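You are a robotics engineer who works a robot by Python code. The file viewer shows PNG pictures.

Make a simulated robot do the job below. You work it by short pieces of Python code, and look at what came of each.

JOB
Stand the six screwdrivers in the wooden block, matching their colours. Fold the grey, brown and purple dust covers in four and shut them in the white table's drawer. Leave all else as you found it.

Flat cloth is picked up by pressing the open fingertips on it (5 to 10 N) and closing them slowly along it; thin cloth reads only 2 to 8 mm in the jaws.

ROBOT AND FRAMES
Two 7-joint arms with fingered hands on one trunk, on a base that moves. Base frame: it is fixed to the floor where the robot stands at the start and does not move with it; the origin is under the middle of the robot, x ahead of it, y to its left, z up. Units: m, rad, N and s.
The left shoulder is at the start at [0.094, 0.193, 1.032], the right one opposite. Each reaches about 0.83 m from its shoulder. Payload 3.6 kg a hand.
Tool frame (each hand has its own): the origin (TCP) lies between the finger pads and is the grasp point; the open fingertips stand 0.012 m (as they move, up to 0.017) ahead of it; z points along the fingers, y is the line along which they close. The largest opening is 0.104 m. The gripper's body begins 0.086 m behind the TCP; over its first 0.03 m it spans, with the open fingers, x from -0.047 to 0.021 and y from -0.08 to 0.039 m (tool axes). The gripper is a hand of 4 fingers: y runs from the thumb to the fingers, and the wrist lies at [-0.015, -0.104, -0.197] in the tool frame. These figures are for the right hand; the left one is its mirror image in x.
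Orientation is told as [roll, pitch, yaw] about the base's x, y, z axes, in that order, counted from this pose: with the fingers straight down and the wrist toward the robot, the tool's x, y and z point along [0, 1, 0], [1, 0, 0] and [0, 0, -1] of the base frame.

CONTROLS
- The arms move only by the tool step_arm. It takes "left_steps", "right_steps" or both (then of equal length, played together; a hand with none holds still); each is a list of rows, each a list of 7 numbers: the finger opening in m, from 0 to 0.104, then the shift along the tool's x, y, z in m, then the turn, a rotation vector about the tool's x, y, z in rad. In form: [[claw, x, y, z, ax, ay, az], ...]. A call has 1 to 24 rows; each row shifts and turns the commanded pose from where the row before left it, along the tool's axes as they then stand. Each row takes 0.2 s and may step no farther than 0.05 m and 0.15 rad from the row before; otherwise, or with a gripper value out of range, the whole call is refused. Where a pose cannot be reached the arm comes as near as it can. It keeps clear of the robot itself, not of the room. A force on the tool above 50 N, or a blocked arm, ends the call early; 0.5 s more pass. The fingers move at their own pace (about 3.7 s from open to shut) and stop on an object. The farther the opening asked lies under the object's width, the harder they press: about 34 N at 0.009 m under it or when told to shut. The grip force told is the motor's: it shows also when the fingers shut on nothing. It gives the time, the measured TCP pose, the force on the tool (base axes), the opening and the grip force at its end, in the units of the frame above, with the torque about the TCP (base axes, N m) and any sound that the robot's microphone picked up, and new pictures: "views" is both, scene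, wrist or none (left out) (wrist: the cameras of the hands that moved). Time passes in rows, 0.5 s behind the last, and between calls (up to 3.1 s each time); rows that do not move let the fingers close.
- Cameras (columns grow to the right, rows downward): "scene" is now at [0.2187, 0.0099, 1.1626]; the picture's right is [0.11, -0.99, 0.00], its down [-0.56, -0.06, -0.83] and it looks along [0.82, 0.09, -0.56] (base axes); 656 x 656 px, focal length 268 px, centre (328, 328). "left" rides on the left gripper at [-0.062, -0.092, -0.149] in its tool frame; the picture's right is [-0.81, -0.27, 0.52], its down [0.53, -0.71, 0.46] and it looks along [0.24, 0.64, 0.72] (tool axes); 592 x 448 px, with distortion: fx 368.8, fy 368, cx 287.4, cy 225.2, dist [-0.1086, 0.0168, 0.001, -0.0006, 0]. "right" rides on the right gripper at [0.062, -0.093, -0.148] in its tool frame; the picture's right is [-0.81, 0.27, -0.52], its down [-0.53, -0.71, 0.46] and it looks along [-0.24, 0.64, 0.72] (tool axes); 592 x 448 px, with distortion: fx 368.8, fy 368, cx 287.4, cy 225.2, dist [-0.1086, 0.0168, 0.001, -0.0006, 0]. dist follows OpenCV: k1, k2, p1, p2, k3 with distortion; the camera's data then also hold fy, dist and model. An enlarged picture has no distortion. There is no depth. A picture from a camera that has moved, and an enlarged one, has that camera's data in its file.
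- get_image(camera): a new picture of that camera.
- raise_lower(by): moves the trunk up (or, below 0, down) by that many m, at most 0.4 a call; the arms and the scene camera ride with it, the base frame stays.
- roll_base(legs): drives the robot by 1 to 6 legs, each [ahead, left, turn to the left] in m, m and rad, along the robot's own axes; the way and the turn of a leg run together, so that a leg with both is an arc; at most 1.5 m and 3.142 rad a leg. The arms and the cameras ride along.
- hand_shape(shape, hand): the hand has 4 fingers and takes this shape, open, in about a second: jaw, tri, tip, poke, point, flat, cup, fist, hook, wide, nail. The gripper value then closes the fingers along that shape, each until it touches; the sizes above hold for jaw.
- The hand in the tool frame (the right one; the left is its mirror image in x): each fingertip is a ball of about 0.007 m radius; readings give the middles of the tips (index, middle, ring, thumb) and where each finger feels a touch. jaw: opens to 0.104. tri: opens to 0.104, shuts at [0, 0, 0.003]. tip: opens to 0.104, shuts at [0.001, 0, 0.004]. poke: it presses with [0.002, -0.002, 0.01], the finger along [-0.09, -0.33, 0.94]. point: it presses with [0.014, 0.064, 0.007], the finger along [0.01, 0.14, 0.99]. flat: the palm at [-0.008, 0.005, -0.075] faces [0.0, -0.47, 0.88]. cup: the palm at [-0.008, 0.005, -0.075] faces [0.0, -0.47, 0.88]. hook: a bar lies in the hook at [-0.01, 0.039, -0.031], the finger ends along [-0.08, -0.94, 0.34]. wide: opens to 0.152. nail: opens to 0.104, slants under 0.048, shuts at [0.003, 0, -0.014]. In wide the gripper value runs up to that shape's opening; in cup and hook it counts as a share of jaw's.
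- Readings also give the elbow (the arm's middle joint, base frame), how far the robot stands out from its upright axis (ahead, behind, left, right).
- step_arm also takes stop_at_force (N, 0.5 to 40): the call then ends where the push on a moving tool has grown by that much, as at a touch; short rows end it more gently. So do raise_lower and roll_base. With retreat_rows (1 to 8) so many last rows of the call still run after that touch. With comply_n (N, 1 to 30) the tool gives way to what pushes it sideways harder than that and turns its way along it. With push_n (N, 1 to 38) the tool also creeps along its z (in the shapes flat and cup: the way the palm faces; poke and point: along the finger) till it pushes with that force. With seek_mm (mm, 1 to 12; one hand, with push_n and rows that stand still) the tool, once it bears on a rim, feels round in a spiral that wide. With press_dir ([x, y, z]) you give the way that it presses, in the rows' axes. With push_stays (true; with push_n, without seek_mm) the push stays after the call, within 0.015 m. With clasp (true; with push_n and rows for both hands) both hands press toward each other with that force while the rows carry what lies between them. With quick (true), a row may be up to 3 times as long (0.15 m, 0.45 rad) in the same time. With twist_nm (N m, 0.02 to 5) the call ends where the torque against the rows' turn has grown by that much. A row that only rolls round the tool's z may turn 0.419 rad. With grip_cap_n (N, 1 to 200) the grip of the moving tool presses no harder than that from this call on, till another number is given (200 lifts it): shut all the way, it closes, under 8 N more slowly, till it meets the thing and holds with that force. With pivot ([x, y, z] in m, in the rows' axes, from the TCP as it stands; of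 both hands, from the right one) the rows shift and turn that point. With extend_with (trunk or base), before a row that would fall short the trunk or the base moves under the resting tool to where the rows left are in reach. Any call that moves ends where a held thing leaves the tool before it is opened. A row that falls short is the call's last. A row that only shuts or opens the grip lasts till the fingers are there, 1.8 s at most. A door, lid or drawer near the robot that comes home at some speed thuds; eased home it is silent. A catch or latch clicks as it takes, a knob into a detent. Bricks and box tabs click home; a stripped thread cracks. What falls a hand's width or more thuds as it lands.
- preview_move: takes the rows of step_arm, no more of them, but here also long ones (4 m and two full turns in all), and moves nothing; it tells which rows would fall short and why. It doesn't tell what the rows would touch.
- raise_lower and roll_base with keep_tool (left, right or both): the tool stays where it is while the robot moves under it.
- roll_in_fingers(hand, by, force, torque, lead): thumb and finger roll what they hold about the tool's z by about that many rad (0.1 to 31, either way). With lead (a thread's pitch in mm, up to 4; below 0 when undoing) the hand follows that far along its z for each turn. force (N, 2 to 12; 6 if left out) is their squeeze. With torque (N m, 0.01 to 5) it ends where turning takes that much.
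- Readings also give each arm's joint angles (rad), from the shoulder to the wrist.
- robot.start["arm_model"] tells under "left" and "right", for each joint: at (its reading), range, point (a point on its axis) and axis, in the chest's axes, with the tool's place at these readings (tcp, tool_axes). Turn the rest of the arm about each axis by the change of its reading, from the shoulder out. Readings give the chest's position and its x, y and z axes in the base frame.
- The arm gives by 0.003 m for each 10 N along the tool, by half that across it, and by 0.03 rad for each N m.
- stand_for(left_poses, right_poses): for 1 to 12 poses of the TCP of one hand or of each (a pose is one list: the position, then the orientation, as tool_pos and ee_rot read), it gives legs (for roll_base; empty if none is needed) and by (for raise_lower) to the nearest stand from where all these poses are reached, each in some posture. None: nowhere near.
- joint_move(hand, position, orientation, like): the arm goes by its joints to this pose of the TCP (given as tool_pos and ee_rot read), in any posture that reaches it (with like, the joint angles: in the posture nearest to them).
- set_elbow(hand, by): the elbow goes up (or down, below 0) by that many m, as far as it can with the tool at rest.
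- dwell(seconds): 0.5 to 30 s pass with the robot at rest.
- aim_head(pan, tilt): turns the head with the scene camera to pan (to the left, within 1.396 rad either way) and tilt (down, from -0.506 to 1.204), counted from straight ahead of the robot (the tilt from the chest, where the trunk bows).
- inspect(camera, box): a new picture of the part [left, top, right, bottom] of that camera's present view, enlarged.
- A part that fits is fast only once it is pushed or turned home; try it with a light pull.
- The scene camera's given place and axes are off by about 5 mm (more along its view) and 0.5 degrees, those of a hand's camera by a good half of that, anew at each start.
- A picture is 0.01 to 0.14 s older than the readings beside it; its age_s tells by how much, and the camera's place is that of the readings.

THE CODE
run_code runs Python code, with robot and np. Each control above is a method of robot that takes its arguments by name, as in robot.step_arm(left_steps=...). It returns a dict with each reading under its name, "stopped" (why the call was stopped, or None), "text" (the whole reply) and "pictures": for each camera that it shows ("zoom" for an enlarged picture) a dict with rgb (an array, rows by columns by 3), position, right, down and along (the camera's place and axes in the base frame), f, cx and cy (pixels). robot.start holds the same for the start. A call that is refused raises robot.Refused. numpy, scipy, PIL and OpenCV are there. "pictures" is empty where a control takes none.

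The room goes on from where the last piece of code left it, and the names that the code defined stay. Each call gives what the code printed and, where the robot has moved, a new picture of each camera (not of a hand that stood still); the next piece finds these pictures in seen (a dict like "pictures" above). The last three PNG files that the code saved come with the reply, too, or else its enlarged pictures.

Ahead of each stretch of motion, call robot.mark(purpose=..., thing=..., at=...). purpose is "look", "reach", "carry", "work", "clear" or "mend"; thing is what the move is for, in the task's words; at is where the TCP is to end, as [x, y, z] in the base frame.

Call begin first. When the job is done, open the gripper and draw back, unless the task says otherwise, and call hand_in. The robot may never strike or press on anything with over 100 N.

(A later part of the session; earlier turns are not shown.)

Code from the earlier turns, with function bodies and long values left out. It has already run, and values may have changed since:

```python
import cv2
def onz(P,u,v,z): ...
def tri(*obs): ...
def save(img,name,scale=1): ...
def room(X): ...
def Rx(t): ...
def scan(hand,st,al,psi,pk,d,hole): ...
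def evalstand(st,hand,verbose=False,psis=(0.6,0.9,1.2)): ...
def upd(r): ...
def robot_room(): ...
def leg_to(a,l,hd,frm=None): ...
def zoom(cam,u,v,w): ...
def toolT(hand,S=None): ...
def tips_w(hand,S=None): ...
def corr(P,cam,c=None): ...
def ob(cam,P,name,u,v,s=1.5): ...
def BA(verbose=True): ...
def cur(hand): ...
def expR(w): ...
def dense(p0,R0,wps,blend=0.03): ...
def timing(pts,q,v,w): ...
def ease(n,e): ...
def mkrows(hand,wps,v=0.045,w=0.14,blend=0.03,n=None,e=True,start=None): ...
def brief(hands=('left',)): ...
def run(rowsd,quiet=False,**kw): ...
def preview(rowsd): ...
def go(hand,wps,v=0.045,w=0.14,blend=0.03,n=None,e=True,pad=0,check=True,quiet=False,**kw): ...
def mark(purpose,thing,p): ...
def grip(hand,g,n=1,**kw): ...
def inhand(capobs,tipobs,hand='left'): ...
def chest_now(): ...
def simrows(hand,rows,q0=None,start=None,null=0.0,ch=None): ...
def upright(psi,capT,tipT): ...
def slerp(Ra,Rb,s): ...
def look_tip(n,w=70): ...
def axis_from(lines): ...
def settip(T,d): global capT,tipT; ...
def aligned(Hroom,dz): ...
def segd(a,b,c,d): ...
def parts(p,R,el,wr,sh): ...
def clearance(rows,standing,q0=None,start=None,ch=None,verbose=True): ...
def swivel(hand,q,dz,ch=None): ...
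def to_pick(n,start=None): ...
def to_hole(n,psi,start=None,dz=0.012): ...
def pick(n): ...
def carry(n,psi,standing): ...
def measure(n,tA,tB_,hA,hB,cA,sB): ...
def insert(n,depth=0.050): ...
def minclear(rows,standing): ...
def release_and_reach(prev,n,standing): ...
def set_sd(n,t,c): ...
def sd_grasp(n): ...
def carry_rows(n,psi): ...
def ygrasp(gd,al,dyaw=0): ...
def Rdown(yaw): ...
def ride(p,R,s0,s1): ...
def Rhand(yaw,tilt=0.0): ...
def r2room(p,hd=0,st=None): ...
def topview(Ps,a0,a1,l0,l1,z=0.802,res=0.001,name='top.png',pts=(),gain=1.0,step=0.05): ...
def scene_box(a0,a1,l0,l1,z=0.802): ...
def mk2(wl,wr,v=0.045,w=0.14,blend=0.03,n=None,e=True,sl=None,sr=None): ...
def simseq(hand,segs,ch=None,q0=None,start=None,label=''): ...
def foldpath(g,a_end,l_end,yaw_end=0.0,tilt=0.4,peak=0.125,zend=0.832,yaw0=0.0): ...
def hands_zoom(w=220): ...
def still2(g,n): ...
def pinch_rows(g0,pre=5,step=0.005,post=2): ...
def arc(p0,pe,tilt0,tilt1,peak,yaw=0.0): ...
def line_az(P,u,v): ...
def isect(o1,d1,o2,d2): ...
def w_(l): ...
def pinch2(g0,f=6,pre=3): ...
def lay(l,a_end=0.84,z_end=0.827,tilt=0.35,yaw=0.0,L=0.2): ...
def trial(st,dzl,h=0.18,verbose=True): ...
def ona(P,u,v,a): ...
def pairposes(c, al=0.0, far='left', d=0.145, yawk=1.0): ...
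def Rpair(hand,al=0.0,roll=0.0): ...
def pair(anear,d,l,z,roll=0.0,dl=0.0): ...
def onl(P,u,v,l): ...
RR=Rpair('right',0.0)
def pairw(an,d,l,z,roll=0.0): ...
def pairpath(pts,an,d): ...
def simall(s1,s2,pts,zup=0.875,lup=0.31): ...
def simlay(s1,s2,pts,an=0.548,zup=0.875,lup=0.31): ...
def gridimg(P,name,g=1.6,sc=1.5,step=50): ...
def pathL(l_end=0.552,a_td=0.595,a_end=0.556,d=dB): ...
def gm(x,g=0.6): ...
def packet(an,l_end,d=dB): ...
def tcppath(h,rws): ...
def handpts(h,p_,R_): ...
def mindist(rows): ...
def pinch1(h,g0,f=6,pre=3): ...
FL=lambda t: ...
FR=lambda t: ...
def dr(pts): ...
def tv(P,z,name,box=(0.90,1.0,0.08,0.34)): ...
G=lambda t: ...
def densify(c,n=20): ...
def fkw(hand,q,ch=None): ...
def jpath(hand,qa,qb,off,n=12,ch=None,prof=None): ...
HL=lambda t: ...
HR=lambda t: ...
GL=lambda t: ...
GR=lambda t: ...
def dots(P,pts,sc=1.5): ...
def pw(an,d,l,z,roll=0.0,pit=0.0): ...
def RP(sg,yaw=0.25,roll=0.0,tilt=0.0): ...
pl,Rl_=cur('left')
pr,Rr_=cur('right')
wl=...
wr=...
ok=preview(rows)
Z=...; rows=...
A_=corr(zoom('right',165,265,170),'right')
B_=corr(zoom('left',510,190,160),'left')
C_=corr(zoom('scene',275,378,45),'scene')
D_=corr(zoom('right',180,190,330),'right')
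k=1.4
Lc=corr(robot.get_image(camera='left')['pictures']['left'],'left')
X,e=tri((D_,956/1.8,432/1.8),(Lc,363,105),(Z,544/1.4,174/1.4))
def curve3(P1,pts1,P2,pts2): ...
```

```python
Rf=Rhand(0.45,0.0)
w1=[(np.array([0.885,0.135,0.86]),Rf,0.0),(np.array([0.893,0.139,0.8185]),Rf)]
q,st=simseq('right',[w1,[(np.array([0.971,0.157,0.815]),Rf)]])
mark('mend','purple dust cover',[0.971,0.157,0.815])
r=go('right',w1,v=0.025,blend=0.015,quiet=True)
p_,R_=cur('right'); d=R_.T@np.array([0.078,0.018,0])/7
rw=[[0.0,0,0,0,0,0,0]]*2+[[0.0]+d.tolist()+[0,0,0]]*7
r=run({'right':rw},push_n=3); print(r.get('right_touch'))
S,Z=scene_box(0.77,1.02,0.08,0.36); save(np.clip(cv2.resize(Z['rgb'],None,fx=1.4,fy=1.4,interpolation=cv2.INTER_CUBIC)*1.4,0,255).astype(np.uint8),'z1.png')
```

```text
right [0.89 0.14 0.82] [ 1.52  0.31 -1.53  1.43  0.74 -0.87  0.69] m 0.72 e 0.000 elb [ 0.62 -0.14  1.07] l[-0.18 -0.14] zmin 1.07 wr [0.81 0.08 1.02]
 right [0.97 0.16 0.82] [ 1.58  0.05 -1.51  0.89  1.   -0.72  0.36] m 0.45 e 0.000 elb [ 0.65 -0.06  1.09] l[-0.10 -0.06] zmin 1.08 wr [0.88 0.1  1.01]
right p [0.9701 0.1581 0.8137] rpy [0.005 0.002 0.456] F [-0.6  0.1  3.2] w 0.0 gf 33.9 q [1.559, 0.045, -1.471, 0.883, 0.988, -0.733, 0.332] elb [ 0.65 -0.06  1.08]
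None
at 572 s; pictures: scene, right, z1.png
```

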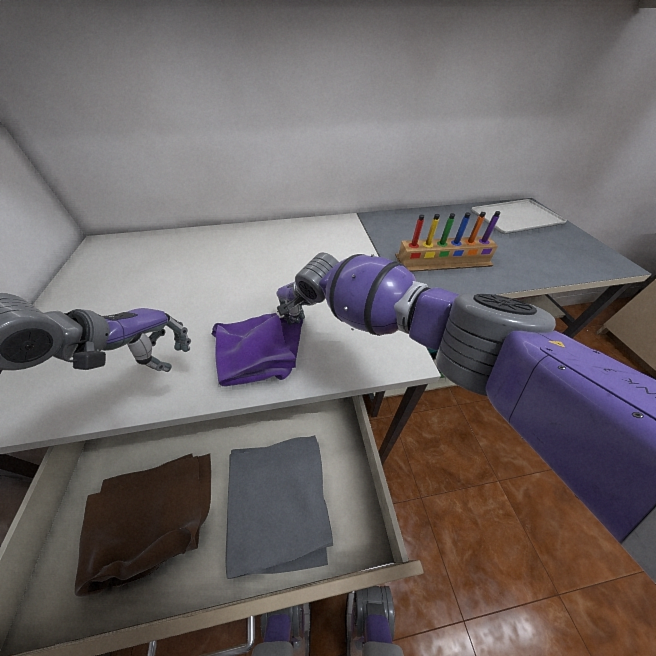

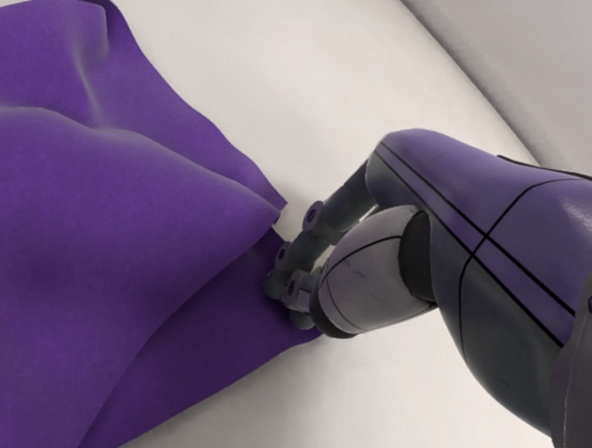

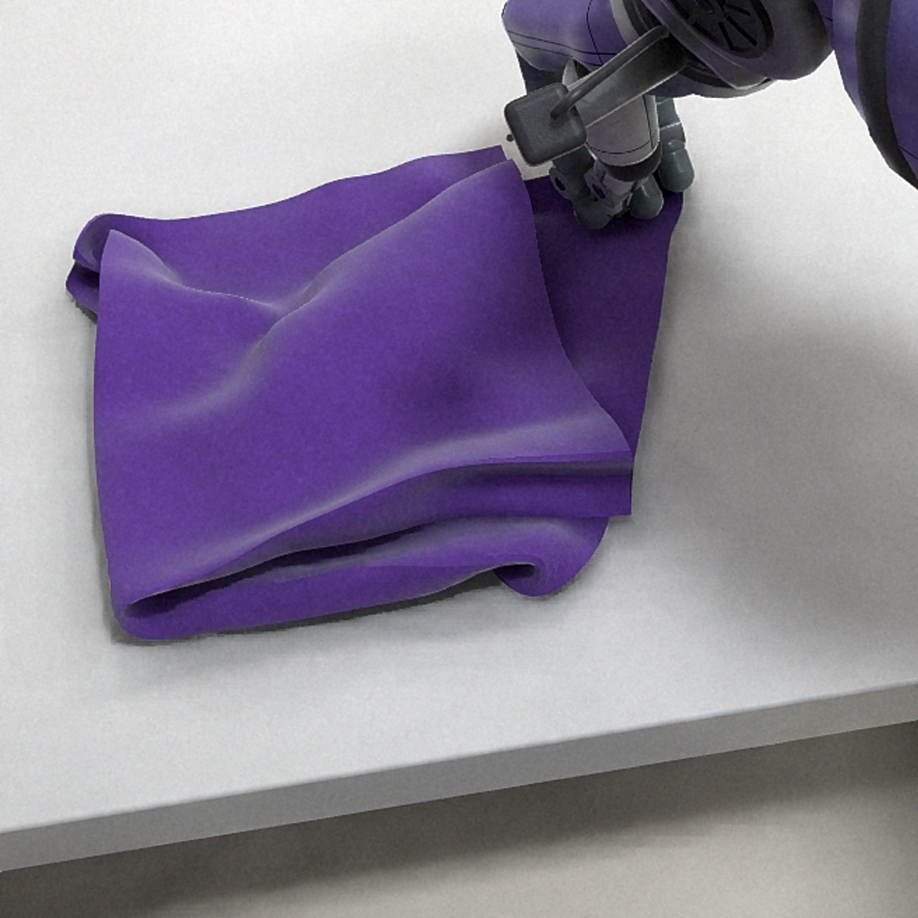

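```python
p_,R_=cur('right')
mark('mend','purple dust cover',[0.82,0.15,0.885])
w1=[(p_+[-0.003,-0.008,0.04],R_,0.0),(np.array([0.91,0.135,0.89]),Rhand(0.42,0.1),0.034),(np.array([0.82,0.15,0.89]),Rhand(0.35,0.25))]
simseq('right',[w1]); r=go('right',w1,v=0.03,blend=0.02)
S,Z=scene_box(0.77,1.02,0.08,0.36); save(np.clip(cv2.resize(Z['rgb'],None,fx=1.4,fy=1.4,interpolation=cv2.INTER_CUBIC)*1.4,0,255).astype(np.uint8),'z1.png')
A_=corr(zoom('right',190,240,300),'right'); B_=corr(zoom('left',450,190,260),'left')
save(np.hstack([gm(A_['rgb'],0.6)[:446],gm(B_['rgb'],0.6)[:446]]),'z2.png',1.4)
```

```text
right [0.82 0.15 0.89] [ 1.44  0.5  -1.5   2.02  0.26 -1.13  1.14] m 0.50 e 0.000 elb [ 0.59 -0.19  1.06] l[-0.19 -0.07] zmin 1.06 wr [0.68 0.08 1.06]
right p [0.8194 0.1495 0.8886] rpy [ 0.    -0.248  0.346] F [ 0.1  0.7 -0.5] w 0.032 gf 0.0 q [1.395, 0.499, -1.459, 2.016, 0.25, -1.138, 1.108] elb [ 0.58 -0.19  1.05]
at 574 s; pictures: scene, right, z1.png, z2.png
```

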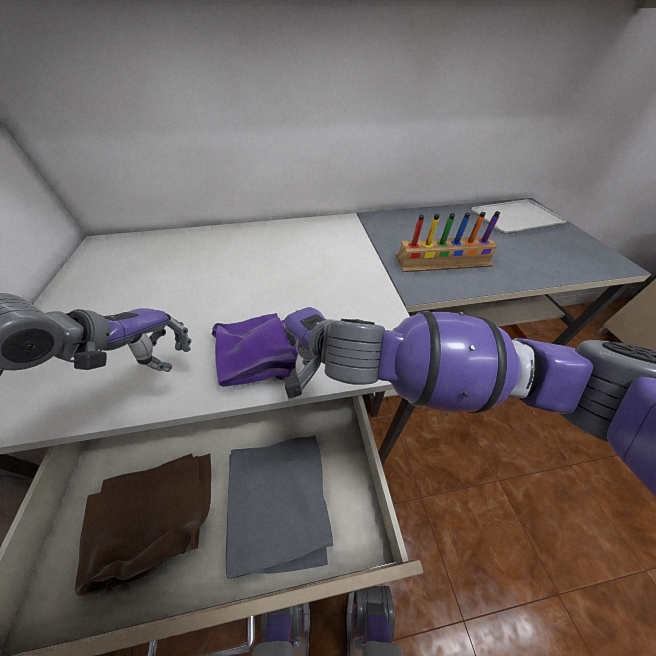

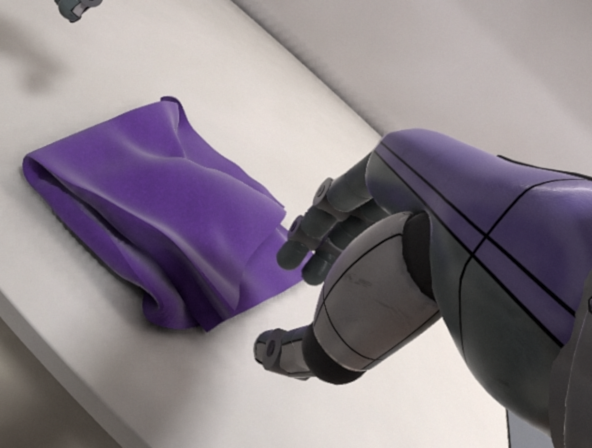

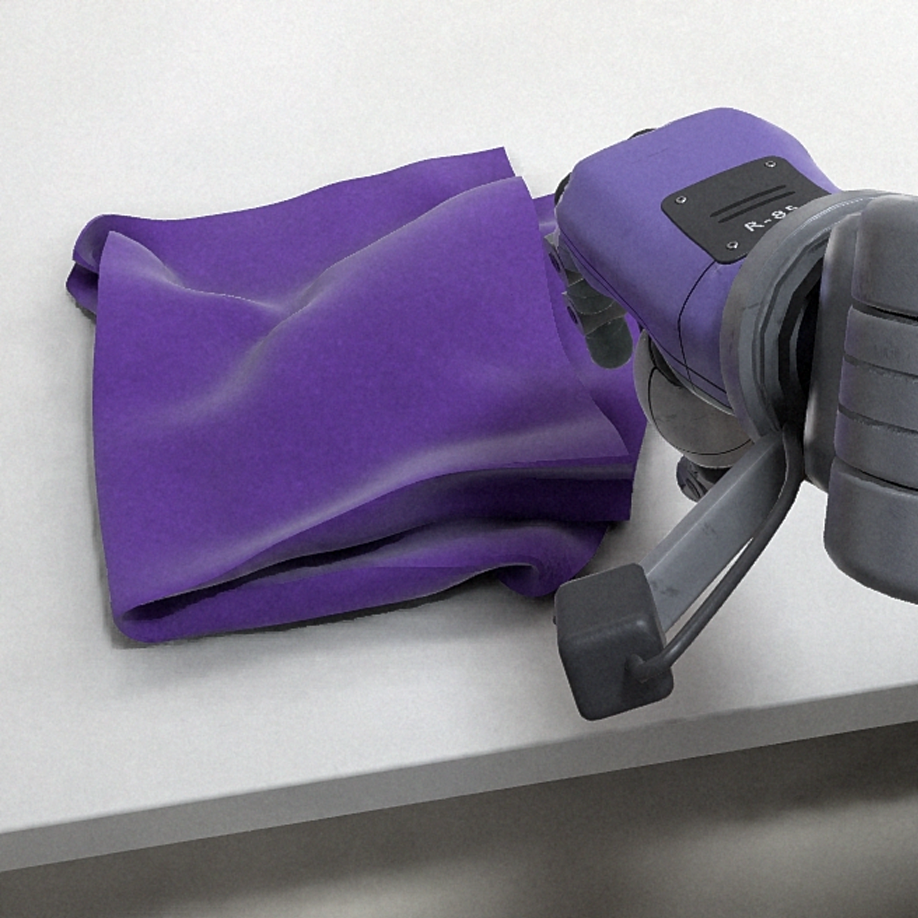

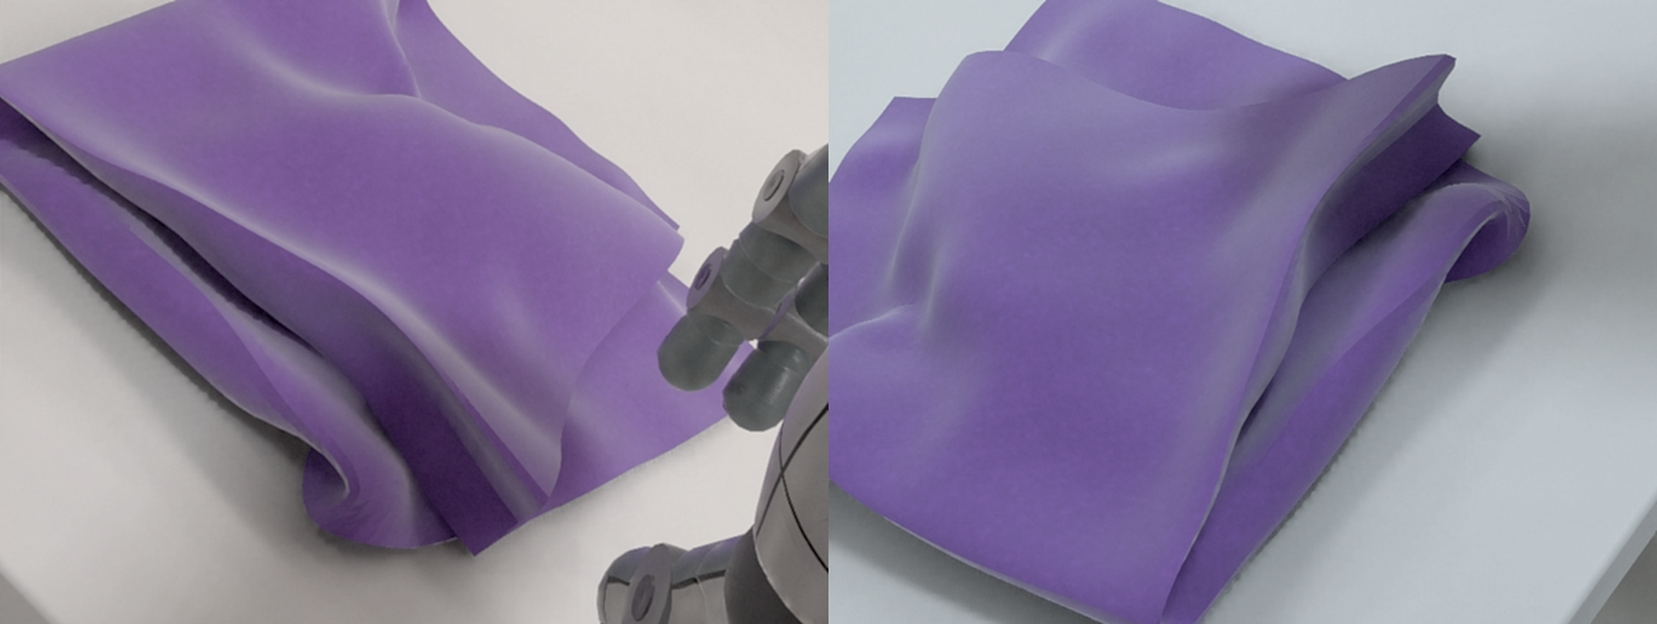

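```python
k=1.4
for nm,o in {'T top':[(A_,550/k,497/k),(B_,(1452-829)/k,57/k),(Z,636/k,460/k)],'T low':[(A_,475/k,555/k),(B_,(1480-829)/k,135/k),(Z,631/k,520/k)],'arch in':[(A_,347/k,492/k),(B_,(1505-829)/k,210/k),(Z,535/k,575/k)]}.items():
    X,e=tri(*o); print(nm,room(X).round(4),e)
Lc=corr(robot.get_image(camera='left')['pictures']['left'],'left'); Rc=corr(robot.get_image(camera='right')['pictures']['right'],'right')
X,e=tri((Rc,24,158),(Z,115/k,618/k)); print('C',room(X).round(4),e)
LB=np.array([(1452,57),(1400,125),(1350,175),(1312,215),(1270,340),(1235,440),(1190,560),(1165,620)])-[829,0]
print('T edge',curve3(Z,np.array([(200,570),(330,528),(440,478),(520,464),(580,462)])/k,B_,LB/k))
LB2=np.array([(1505,210),(1480,228),(1450,280),(1420,350),(1350,440),(1280,525),(1200,620)])-[829,0]
print('B edge',curve3(Z,np.array([(200,635),(330,615),(420,597),(470,575),(510,564)])/k,B_,LB2/k))
print('ridge',[room(onz(Z,u/k,v/k,z)).round(3) for (u,v),z in [((520,180),0.83),((300,300),0.825),((115,235),0.825),((95,450),0.815)]])
```

```text
T top [0.8449 0.1618 0.8254] [0.002, 0.0005, 0.0019]
T low [0.8353 0.1656 0.8042] [0.0013, 0.0004, 0.0011]
arch in [0.8135 0.1967 0.8164] [0.0007, 0.0012, 0.0013]
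C [0.814  0.3246 0.8228] [0.0013, 0.0013]
T edge [array([0.819, 0.295, 0.838]), array([0.833, 0.258, 0.83 ]), array([0.84 , 0.222, 0.837]), array([0.831, 0.195, 0.852]), array([0.838, 0.177, 0.838])]
B edge [array([0.816, 0.304, 0.805]), array([0.813, 0.262, 0.81 ]), array([0.812, 0.233, 0.814]), array([0.814, 0.216, 0.818]), array([0.812, 0.203, 0.825])]
ridge [array([0.974, 0.19 , 0.83 ]), array([0.934, 0.271, 0.825]), array([0.977, 0.338, 0.825]), array([0.888, 0.34 , 0.815])]
at 574 s; pictures: none, as the robot has not moved
```

```python
RE=RP(-1,0.25,0.15,0.1); RCc=RP(1,0.22,0.13,0.1)
print(RE[:,2].round(2),RCc[:,2].round(2))
PE=np.array([0.825,0.199,0.817]); PC=np.array([0.820,0.308,0.816])
wr=[(PE+[-0.003,-0.008,0.055],RE,0.048),(PE+[0,0,0.03],RE),(PE,RE)]
wl=[(PC+[0.0,0.012,0.06],RCc,0.03),(PC+[0,0,0.03],RCc),(PC,RCc)]
simseq('left',[wl]); simseq('right',[wr])
rows=mk2(wl,wr,v=0.022,blend=0.012); ok=preview(rows); print(len(rows['left']),ok,mindist(rows))
if ok:
    mark('reach','purple dust cover',PE)
    r=run(rows)
    a=zoom('left',330,300,260); b=zoom('right',260,300,260); save(np.hstack([gm(a['rgb'])[:446],gm(b['rgb'])[:446]]),'hands.png',1.3)
    save(gm(zoom('scene',255,372,100)['rgb'],0.7),'z1.png',1.3)
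```

```text
[ 0.1   0.15 -0.98] [ 0.1  -0.13 -0.99]
 left [0.82 0.31 0.82] [ 0.38  0.8  -0.37  2.12  0.33 -1.    0.72] m 0.29 e 0.000 elb [0.49 0.57 0.99] l[0.57 0.62] zmin 0.99 wr [0.7  0.37 1.  ]
 right [0.82 0.2  0.82] [ 1.3   0.32 -1.47  1.73  0.26 -1.05  1.18] m 0.58 e 0.000 elb [ 0.59 -0.13  1.02] l[-0.16 -0.13] zmin 1.02 wr [0.71 0.13 1.  ]
8 True [0.2, 0.163, 0.123, 0.092, 0.079, 0.074, 0.074, 0.074]
left p [0.8202 0.3081 0.8167] rpy [-0.106 -0.122 -0.22 ] F [-0.1  0.4  0.1] w 0.0304 gf 0.0 q [0.379, 0.789, -0.358, 2.121, 0.335, -1.007, 0.7] elb [0.49 0.56 0.98]
right p [0.8252 0.199  0.8171] rpy [ 0.115 -0.138  0.252] F [0.5 0.4 0.4] w 0.0456 gf 0.1 q [1.299, 0.316, -1.47, 1.737, 0.253, -1.059, 1.178] elb [ 0.59 -0.13  1.02]
at 576 s; pictures: scene, right, left, hands.png, z1.png
```

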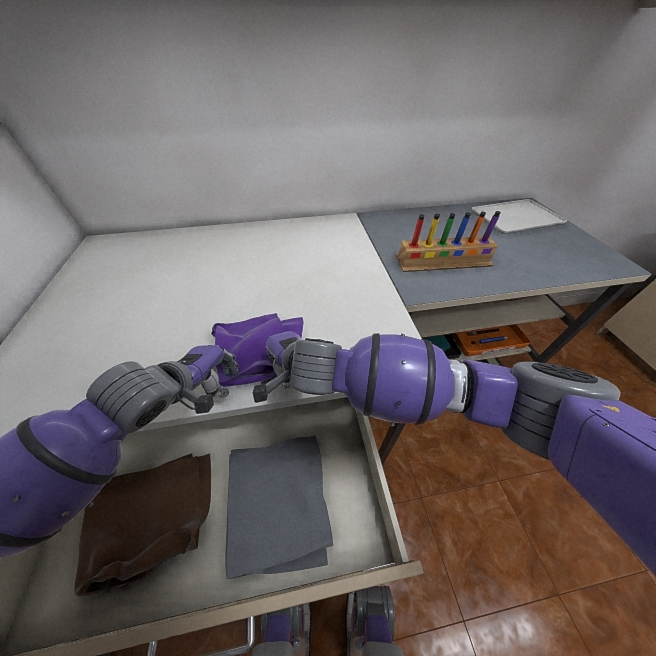

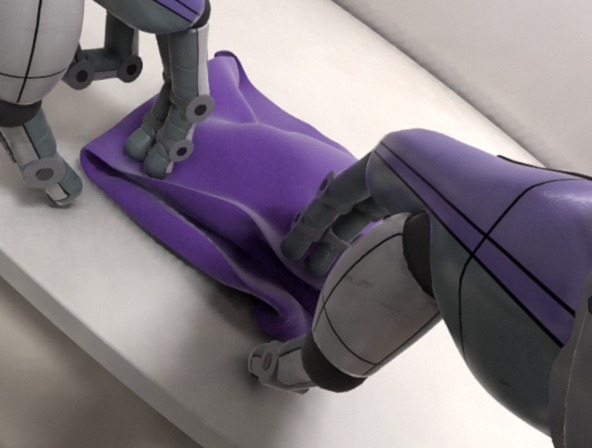

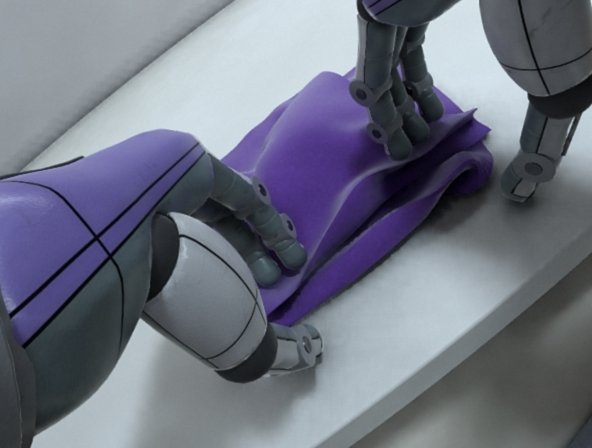

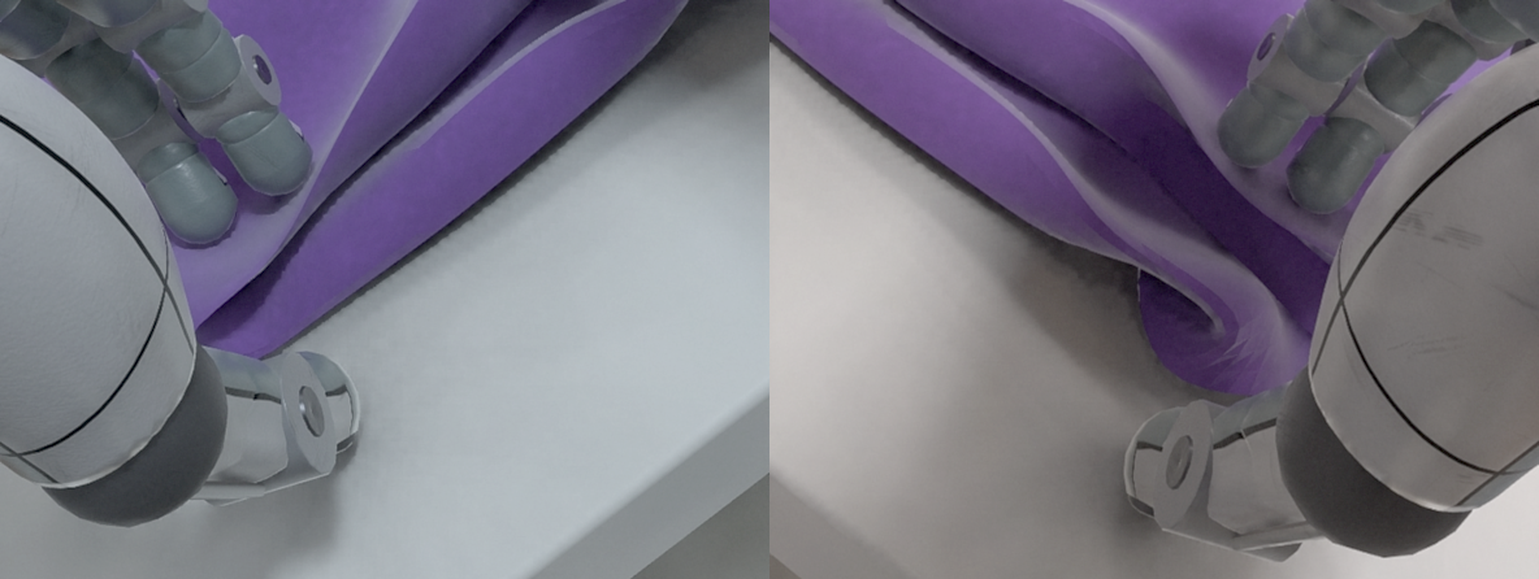

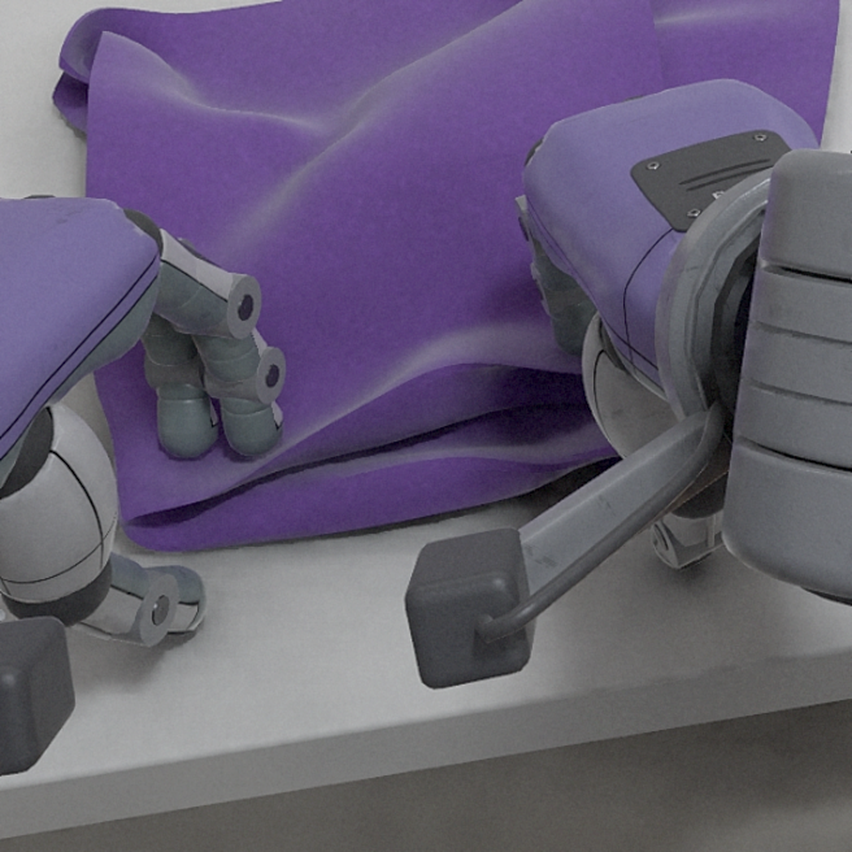

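```python
mark('work','purple dust cover',[0.823,0.199,0.87])
rows={'left':[[0.03,0,0,0,0,0,0]]*2+[[0.0,0,0,0,0,0,0]]*2,'right':[[0.047,0,0,0,0,0,0]]*2+[[0.0,0,0,0,0,0,0]]*2}
r=run(rows,push_n=5)
pl,Rl_=cur('left'); pr,Rr_=cur('right')
r=run(mk2([(np.array([pl[0]+0.006,pl[1],0.868]),Rl_,0.0)],[(np.array([pr[0]+0.003,pr[1],0.868]),Rr_,0.0)],v=0.02))
a=zoom('left',360,260,340); b=zoom('right',230,260,340); save(np.hstack([gm(a['rgb'])[:446],gm(b['rgb'])[:446]]),'hands.png',1.3)
save(gm(zoom('scene',255,365,120)['rgb'],0.7),'z1.png',1.3)
```

```text
left p [0.8209 0.3066 0.8151] rpy [-0.11  -0.129 -0.22 ] F [ 1.3 -1.7  5.4] w 0.0 gf 33.7 q [0.377, 0.782, -0.36, 2.112, 0.33, -0.995, 0.698] elb [0.49 0.56 0.98]
right p [0.8267 0.202  0.8181] rpy [ 0.12  -0.147  0.253] F [1.6 3.2 8.6] w 0.0016 gf 34.0 q [1.295, 0.311, -1.466, 1.73, 0.244, -1.049, 1.178] elb [ 0.59 -0.13  1.02]
left p [0.8262 0.3071 0.8652] rpy [-0.106 -0.124 -0.22 ] F [-0.1 -0.3 -0.6] w 0.0 gf 34.3 q [0.454, 0.826, -0.319, 2.213, 0.428, -1.141, 0.707] elb [0.51 0.57 1.  ]
right p [0.8289 0.2002 0.8625] rpy [ 0.115 -0.138  0.252] F [ 0.5  1.1 -0.2] w 0.0012 gf 33.7 q [1.354, 0.318, -1.415, 1.819, 0.337, -1.159, 1.141] elb [ 0.6  -0.13  1.03]
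at 580 s; pictures: scene, right, left, hands.png, z1.png
```

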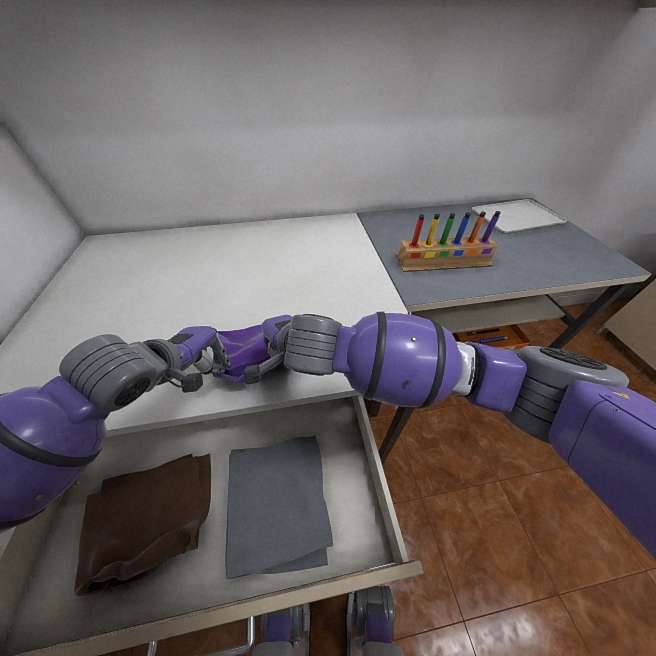

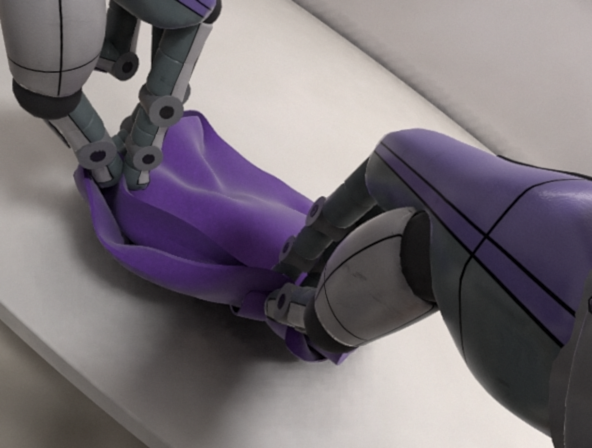

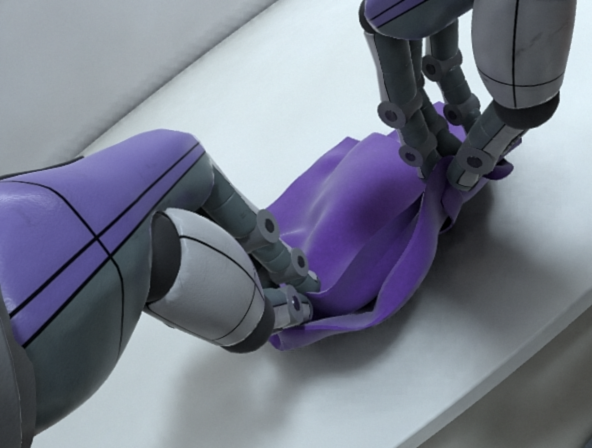

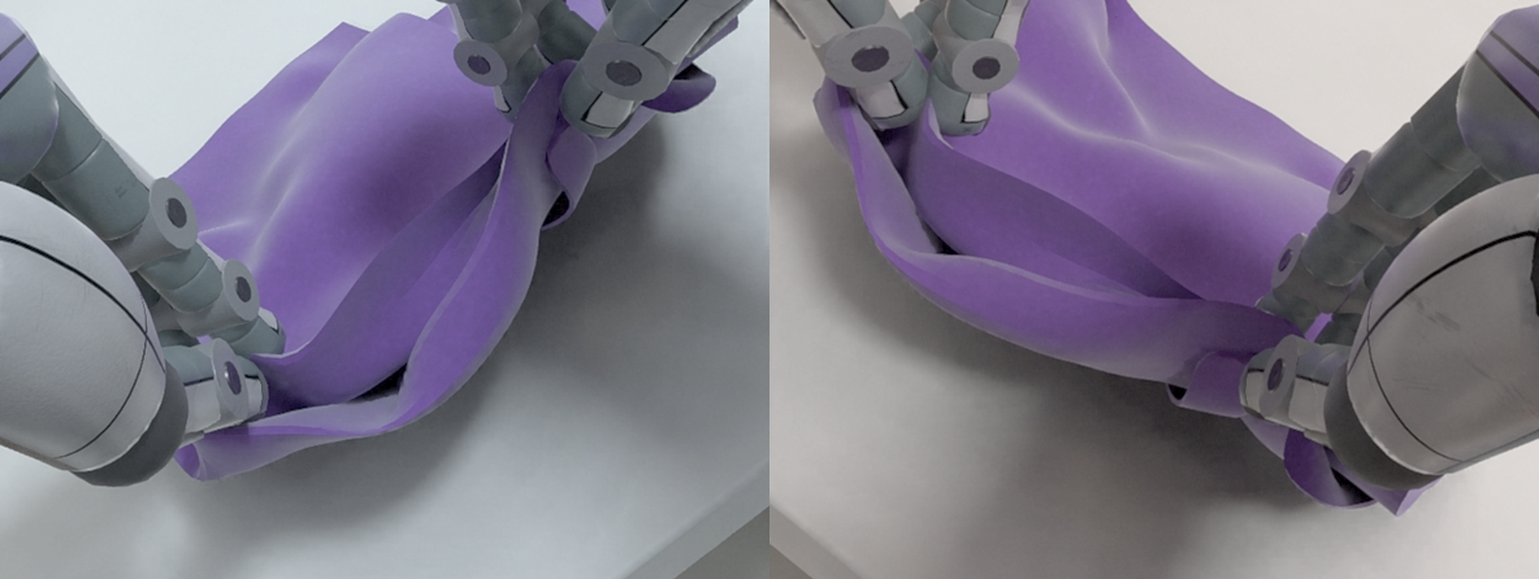

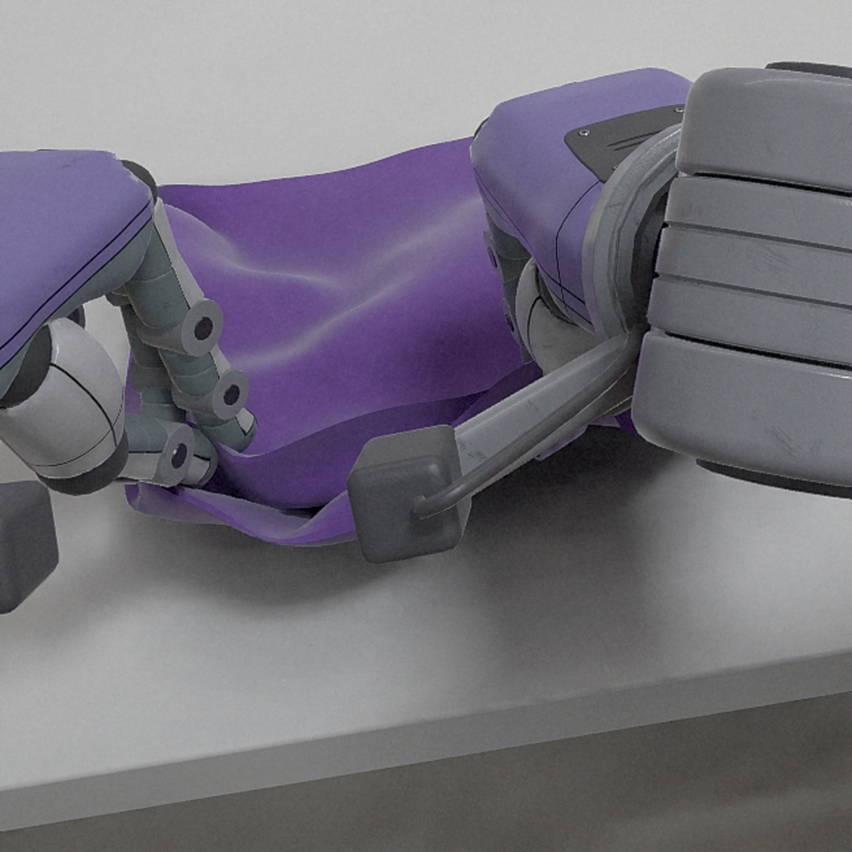

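```python
pl,Rl_=cur('left'); pr,Rr_=cur('right')
mark('work','purple dust cover',[0.835,0.196,1.03])
RE2=RP(-1,0.2,0.2,0.05); RC2=RP(1,0.2,0.2,0.05)
wl=[(np.array([0.835,0.305,1.03]),RC2,0.0)]; wr=[(np.array([0.835,0.195,1.03]),RE2,0.0)]
simseq('left',[wl]); simseq('right',[wr])
rows=mk2(wl,wr,v=0.03); ok=preview(rows); print(len(rows['left']),ok,mindist(rows))
if ok:
    r=run(rows)
    a=zoom('left',360,300,380); b=zoom('right',230,300,380); save(np.hstack([gm(a['rgb'])[:446],gm(b['rgb'])[:446]]),'hands.png',1.3)
    Zs=corr(zoom('scene',240,325,170),'scene'); save(gm(Zs['rgb'],0.7),'z1.png',1.4)
```

```text
left [0.84 0.3  1.03] [ 0.88  0.89 -0.2   2.32  0.87 -1.58  0.78] m 0.18 e 0.000 elb [0.59 0.57 1.04] l[0.57 0.58] zmin 1.00 wr [0.73 0.38 1.21]
 right [0.84 0.2  1.03] [ 1.62  0.3  -1.18  1.94  0.73 -1.46  1.13] m 0.54 e 0.000 elb [ 0.64 -0.14  1.11] l[-0.14 -0.14] zmin 1.04 wr [0.73 0.12 1.21]
7 True [0.073, 0.075, 0.078, 0.08, 0.083, 0.085, 0.086]
left p [0.8353 0.3052 1.0301] rpy [-0.187 -0.085 -0.188] F [ 0.  -1.5 -0.7] w 0.0 gf 33.9 q [0.89, 0.888, -0.209, 2.323, 0.869, -1.583, 0.792] elb [0.59 0.57 1.04]
right p [0.8355 0.1942 1.0301] rpy [ 0.187 -0.087  0.199] F [-0.4  1.9 -0.4] w 0.0012 gf 34.2 q [1.639, 0.302, -1.19, 1.943, 0.747, -1.452, 1.134] elb [ 0.64 -0.14  1.12]
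at 583 s; pictures: scene, right, left, hands.png, z1.png
```

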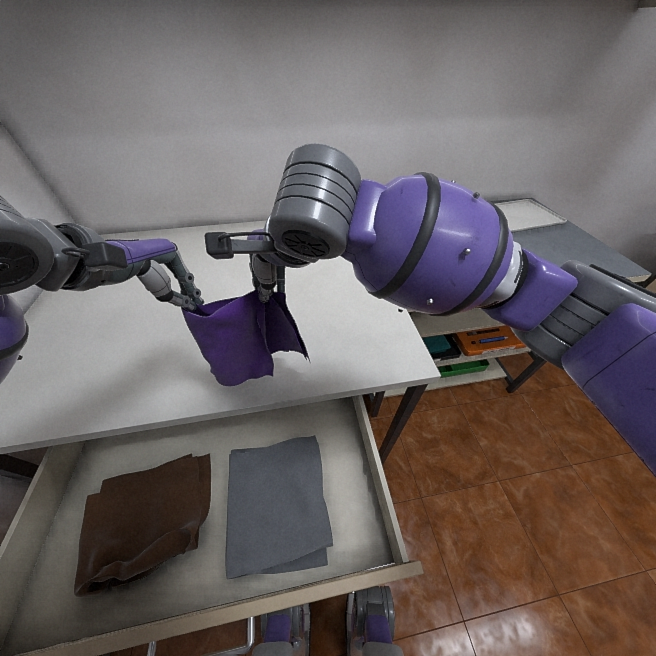

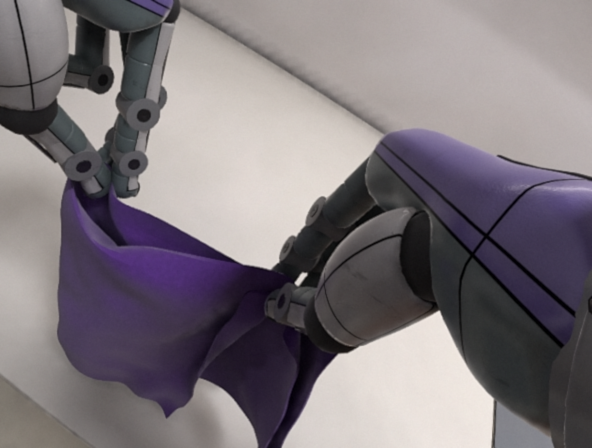

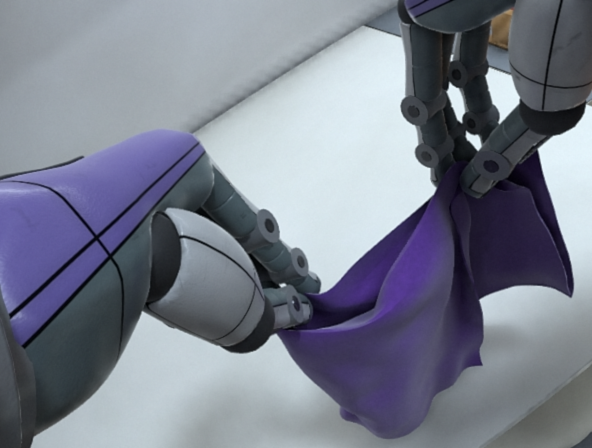

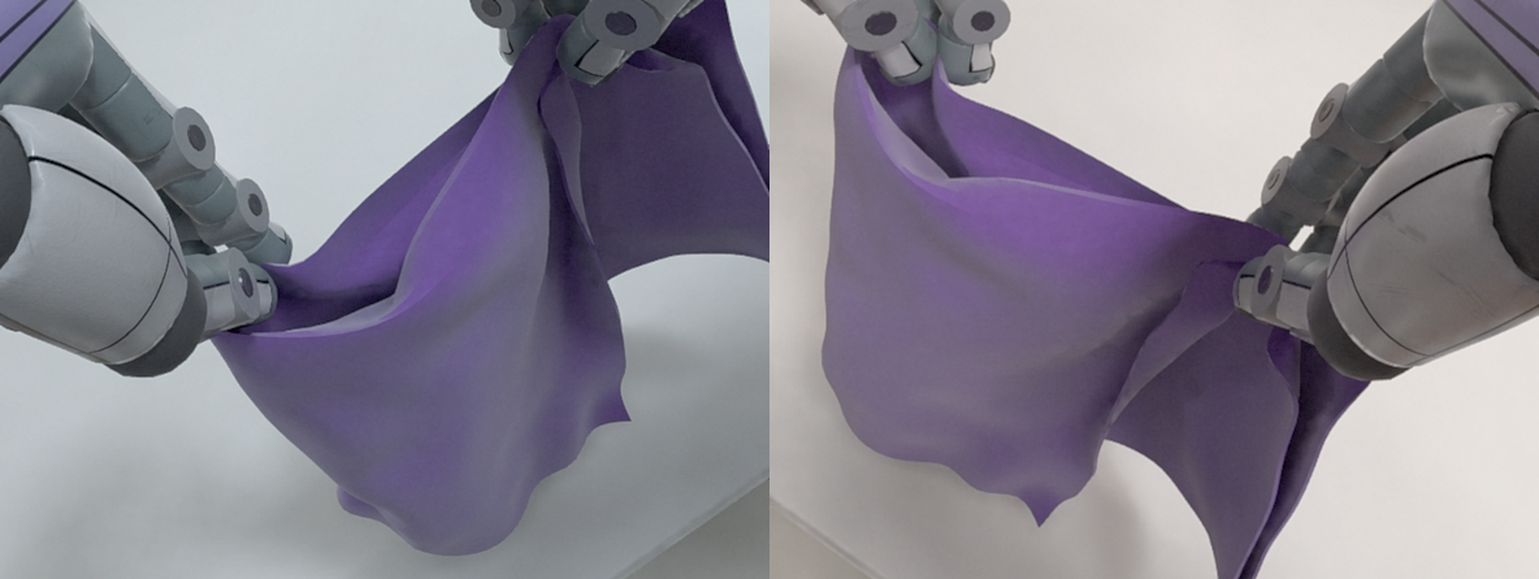

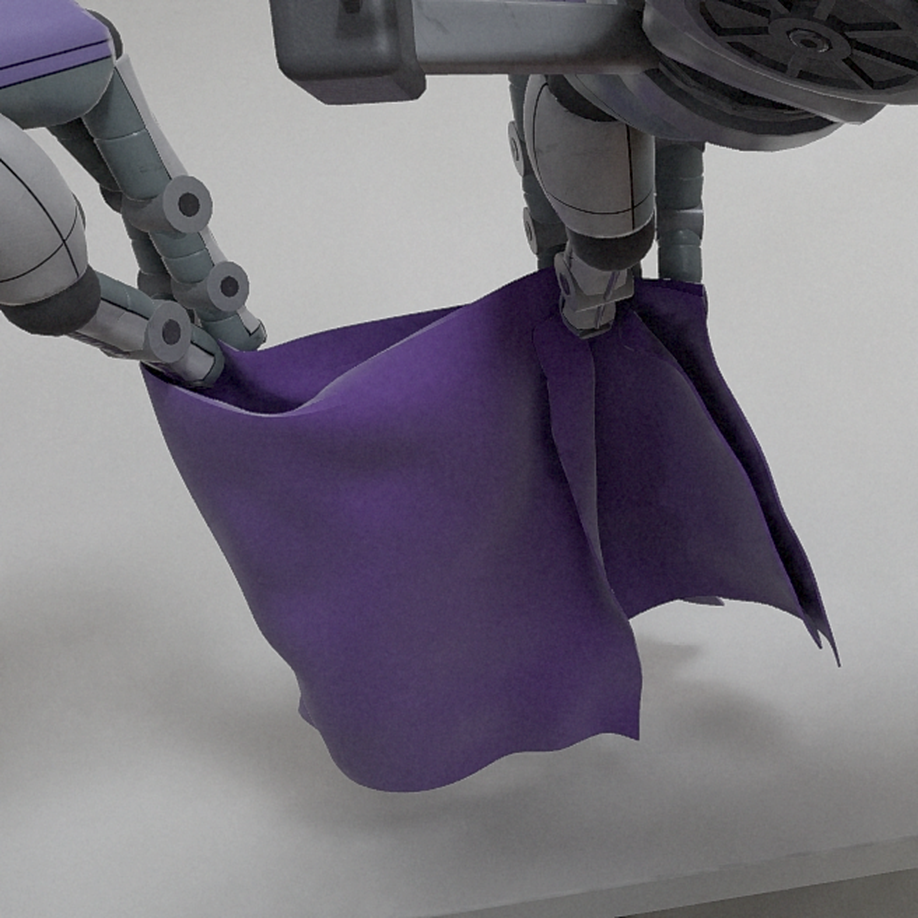

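```python
Lc=corr(robot.get_image(camera='left')['pictures']['left'],'left'); Rc=corr(robot.get_image(camera='right')['pictures']['right'],'right')
k=1.4
X,e=tri((Zs,640/k,740/k),(Lc,482,365),(Rc,168,417)); print('B outer corner',room(X).round(3),e)
X,e=tri((Zs,838/k,665/k),(Lc,571,297)); print('other corners',room(X).round(3),e)
X,e=tri((Zs,300/k,712/k),(Lc,341,414)); print('spine bottom',room(X).round(3),e)
X,e=tri((Zs,395/k,792/k),(Lc,388,438),(Rc,85,377)); print('B belly',room(X).round(3),e)
a=zoom('left',500,250,184); b=zoom('right',260,380,180); save(np.hstack([gm(a['rgb'],0.5)[:446],gm(b['rgb'],0.5)[:446]]),'hands.png',1.4)
Z4=corr(zoom('scene',278,335,85),'scene'); save(gm(Z4['rgb'],0.5),'z1.png',1.4)
```

```text
B outer corner [0.808 0.212 0.826] [0.0005, 0.0005, 0.0009]
other corners [0.797 0.133 0.873] [0.0002, 0.0002]
spine bottom [0.839 0.338 0.834] [0.0012, 0.0012]
B belly [0.804 0.305 0.814] [0.0046, 0.0098, 0.0131]
at 584 s; pictures: hands.png, z1.png
```

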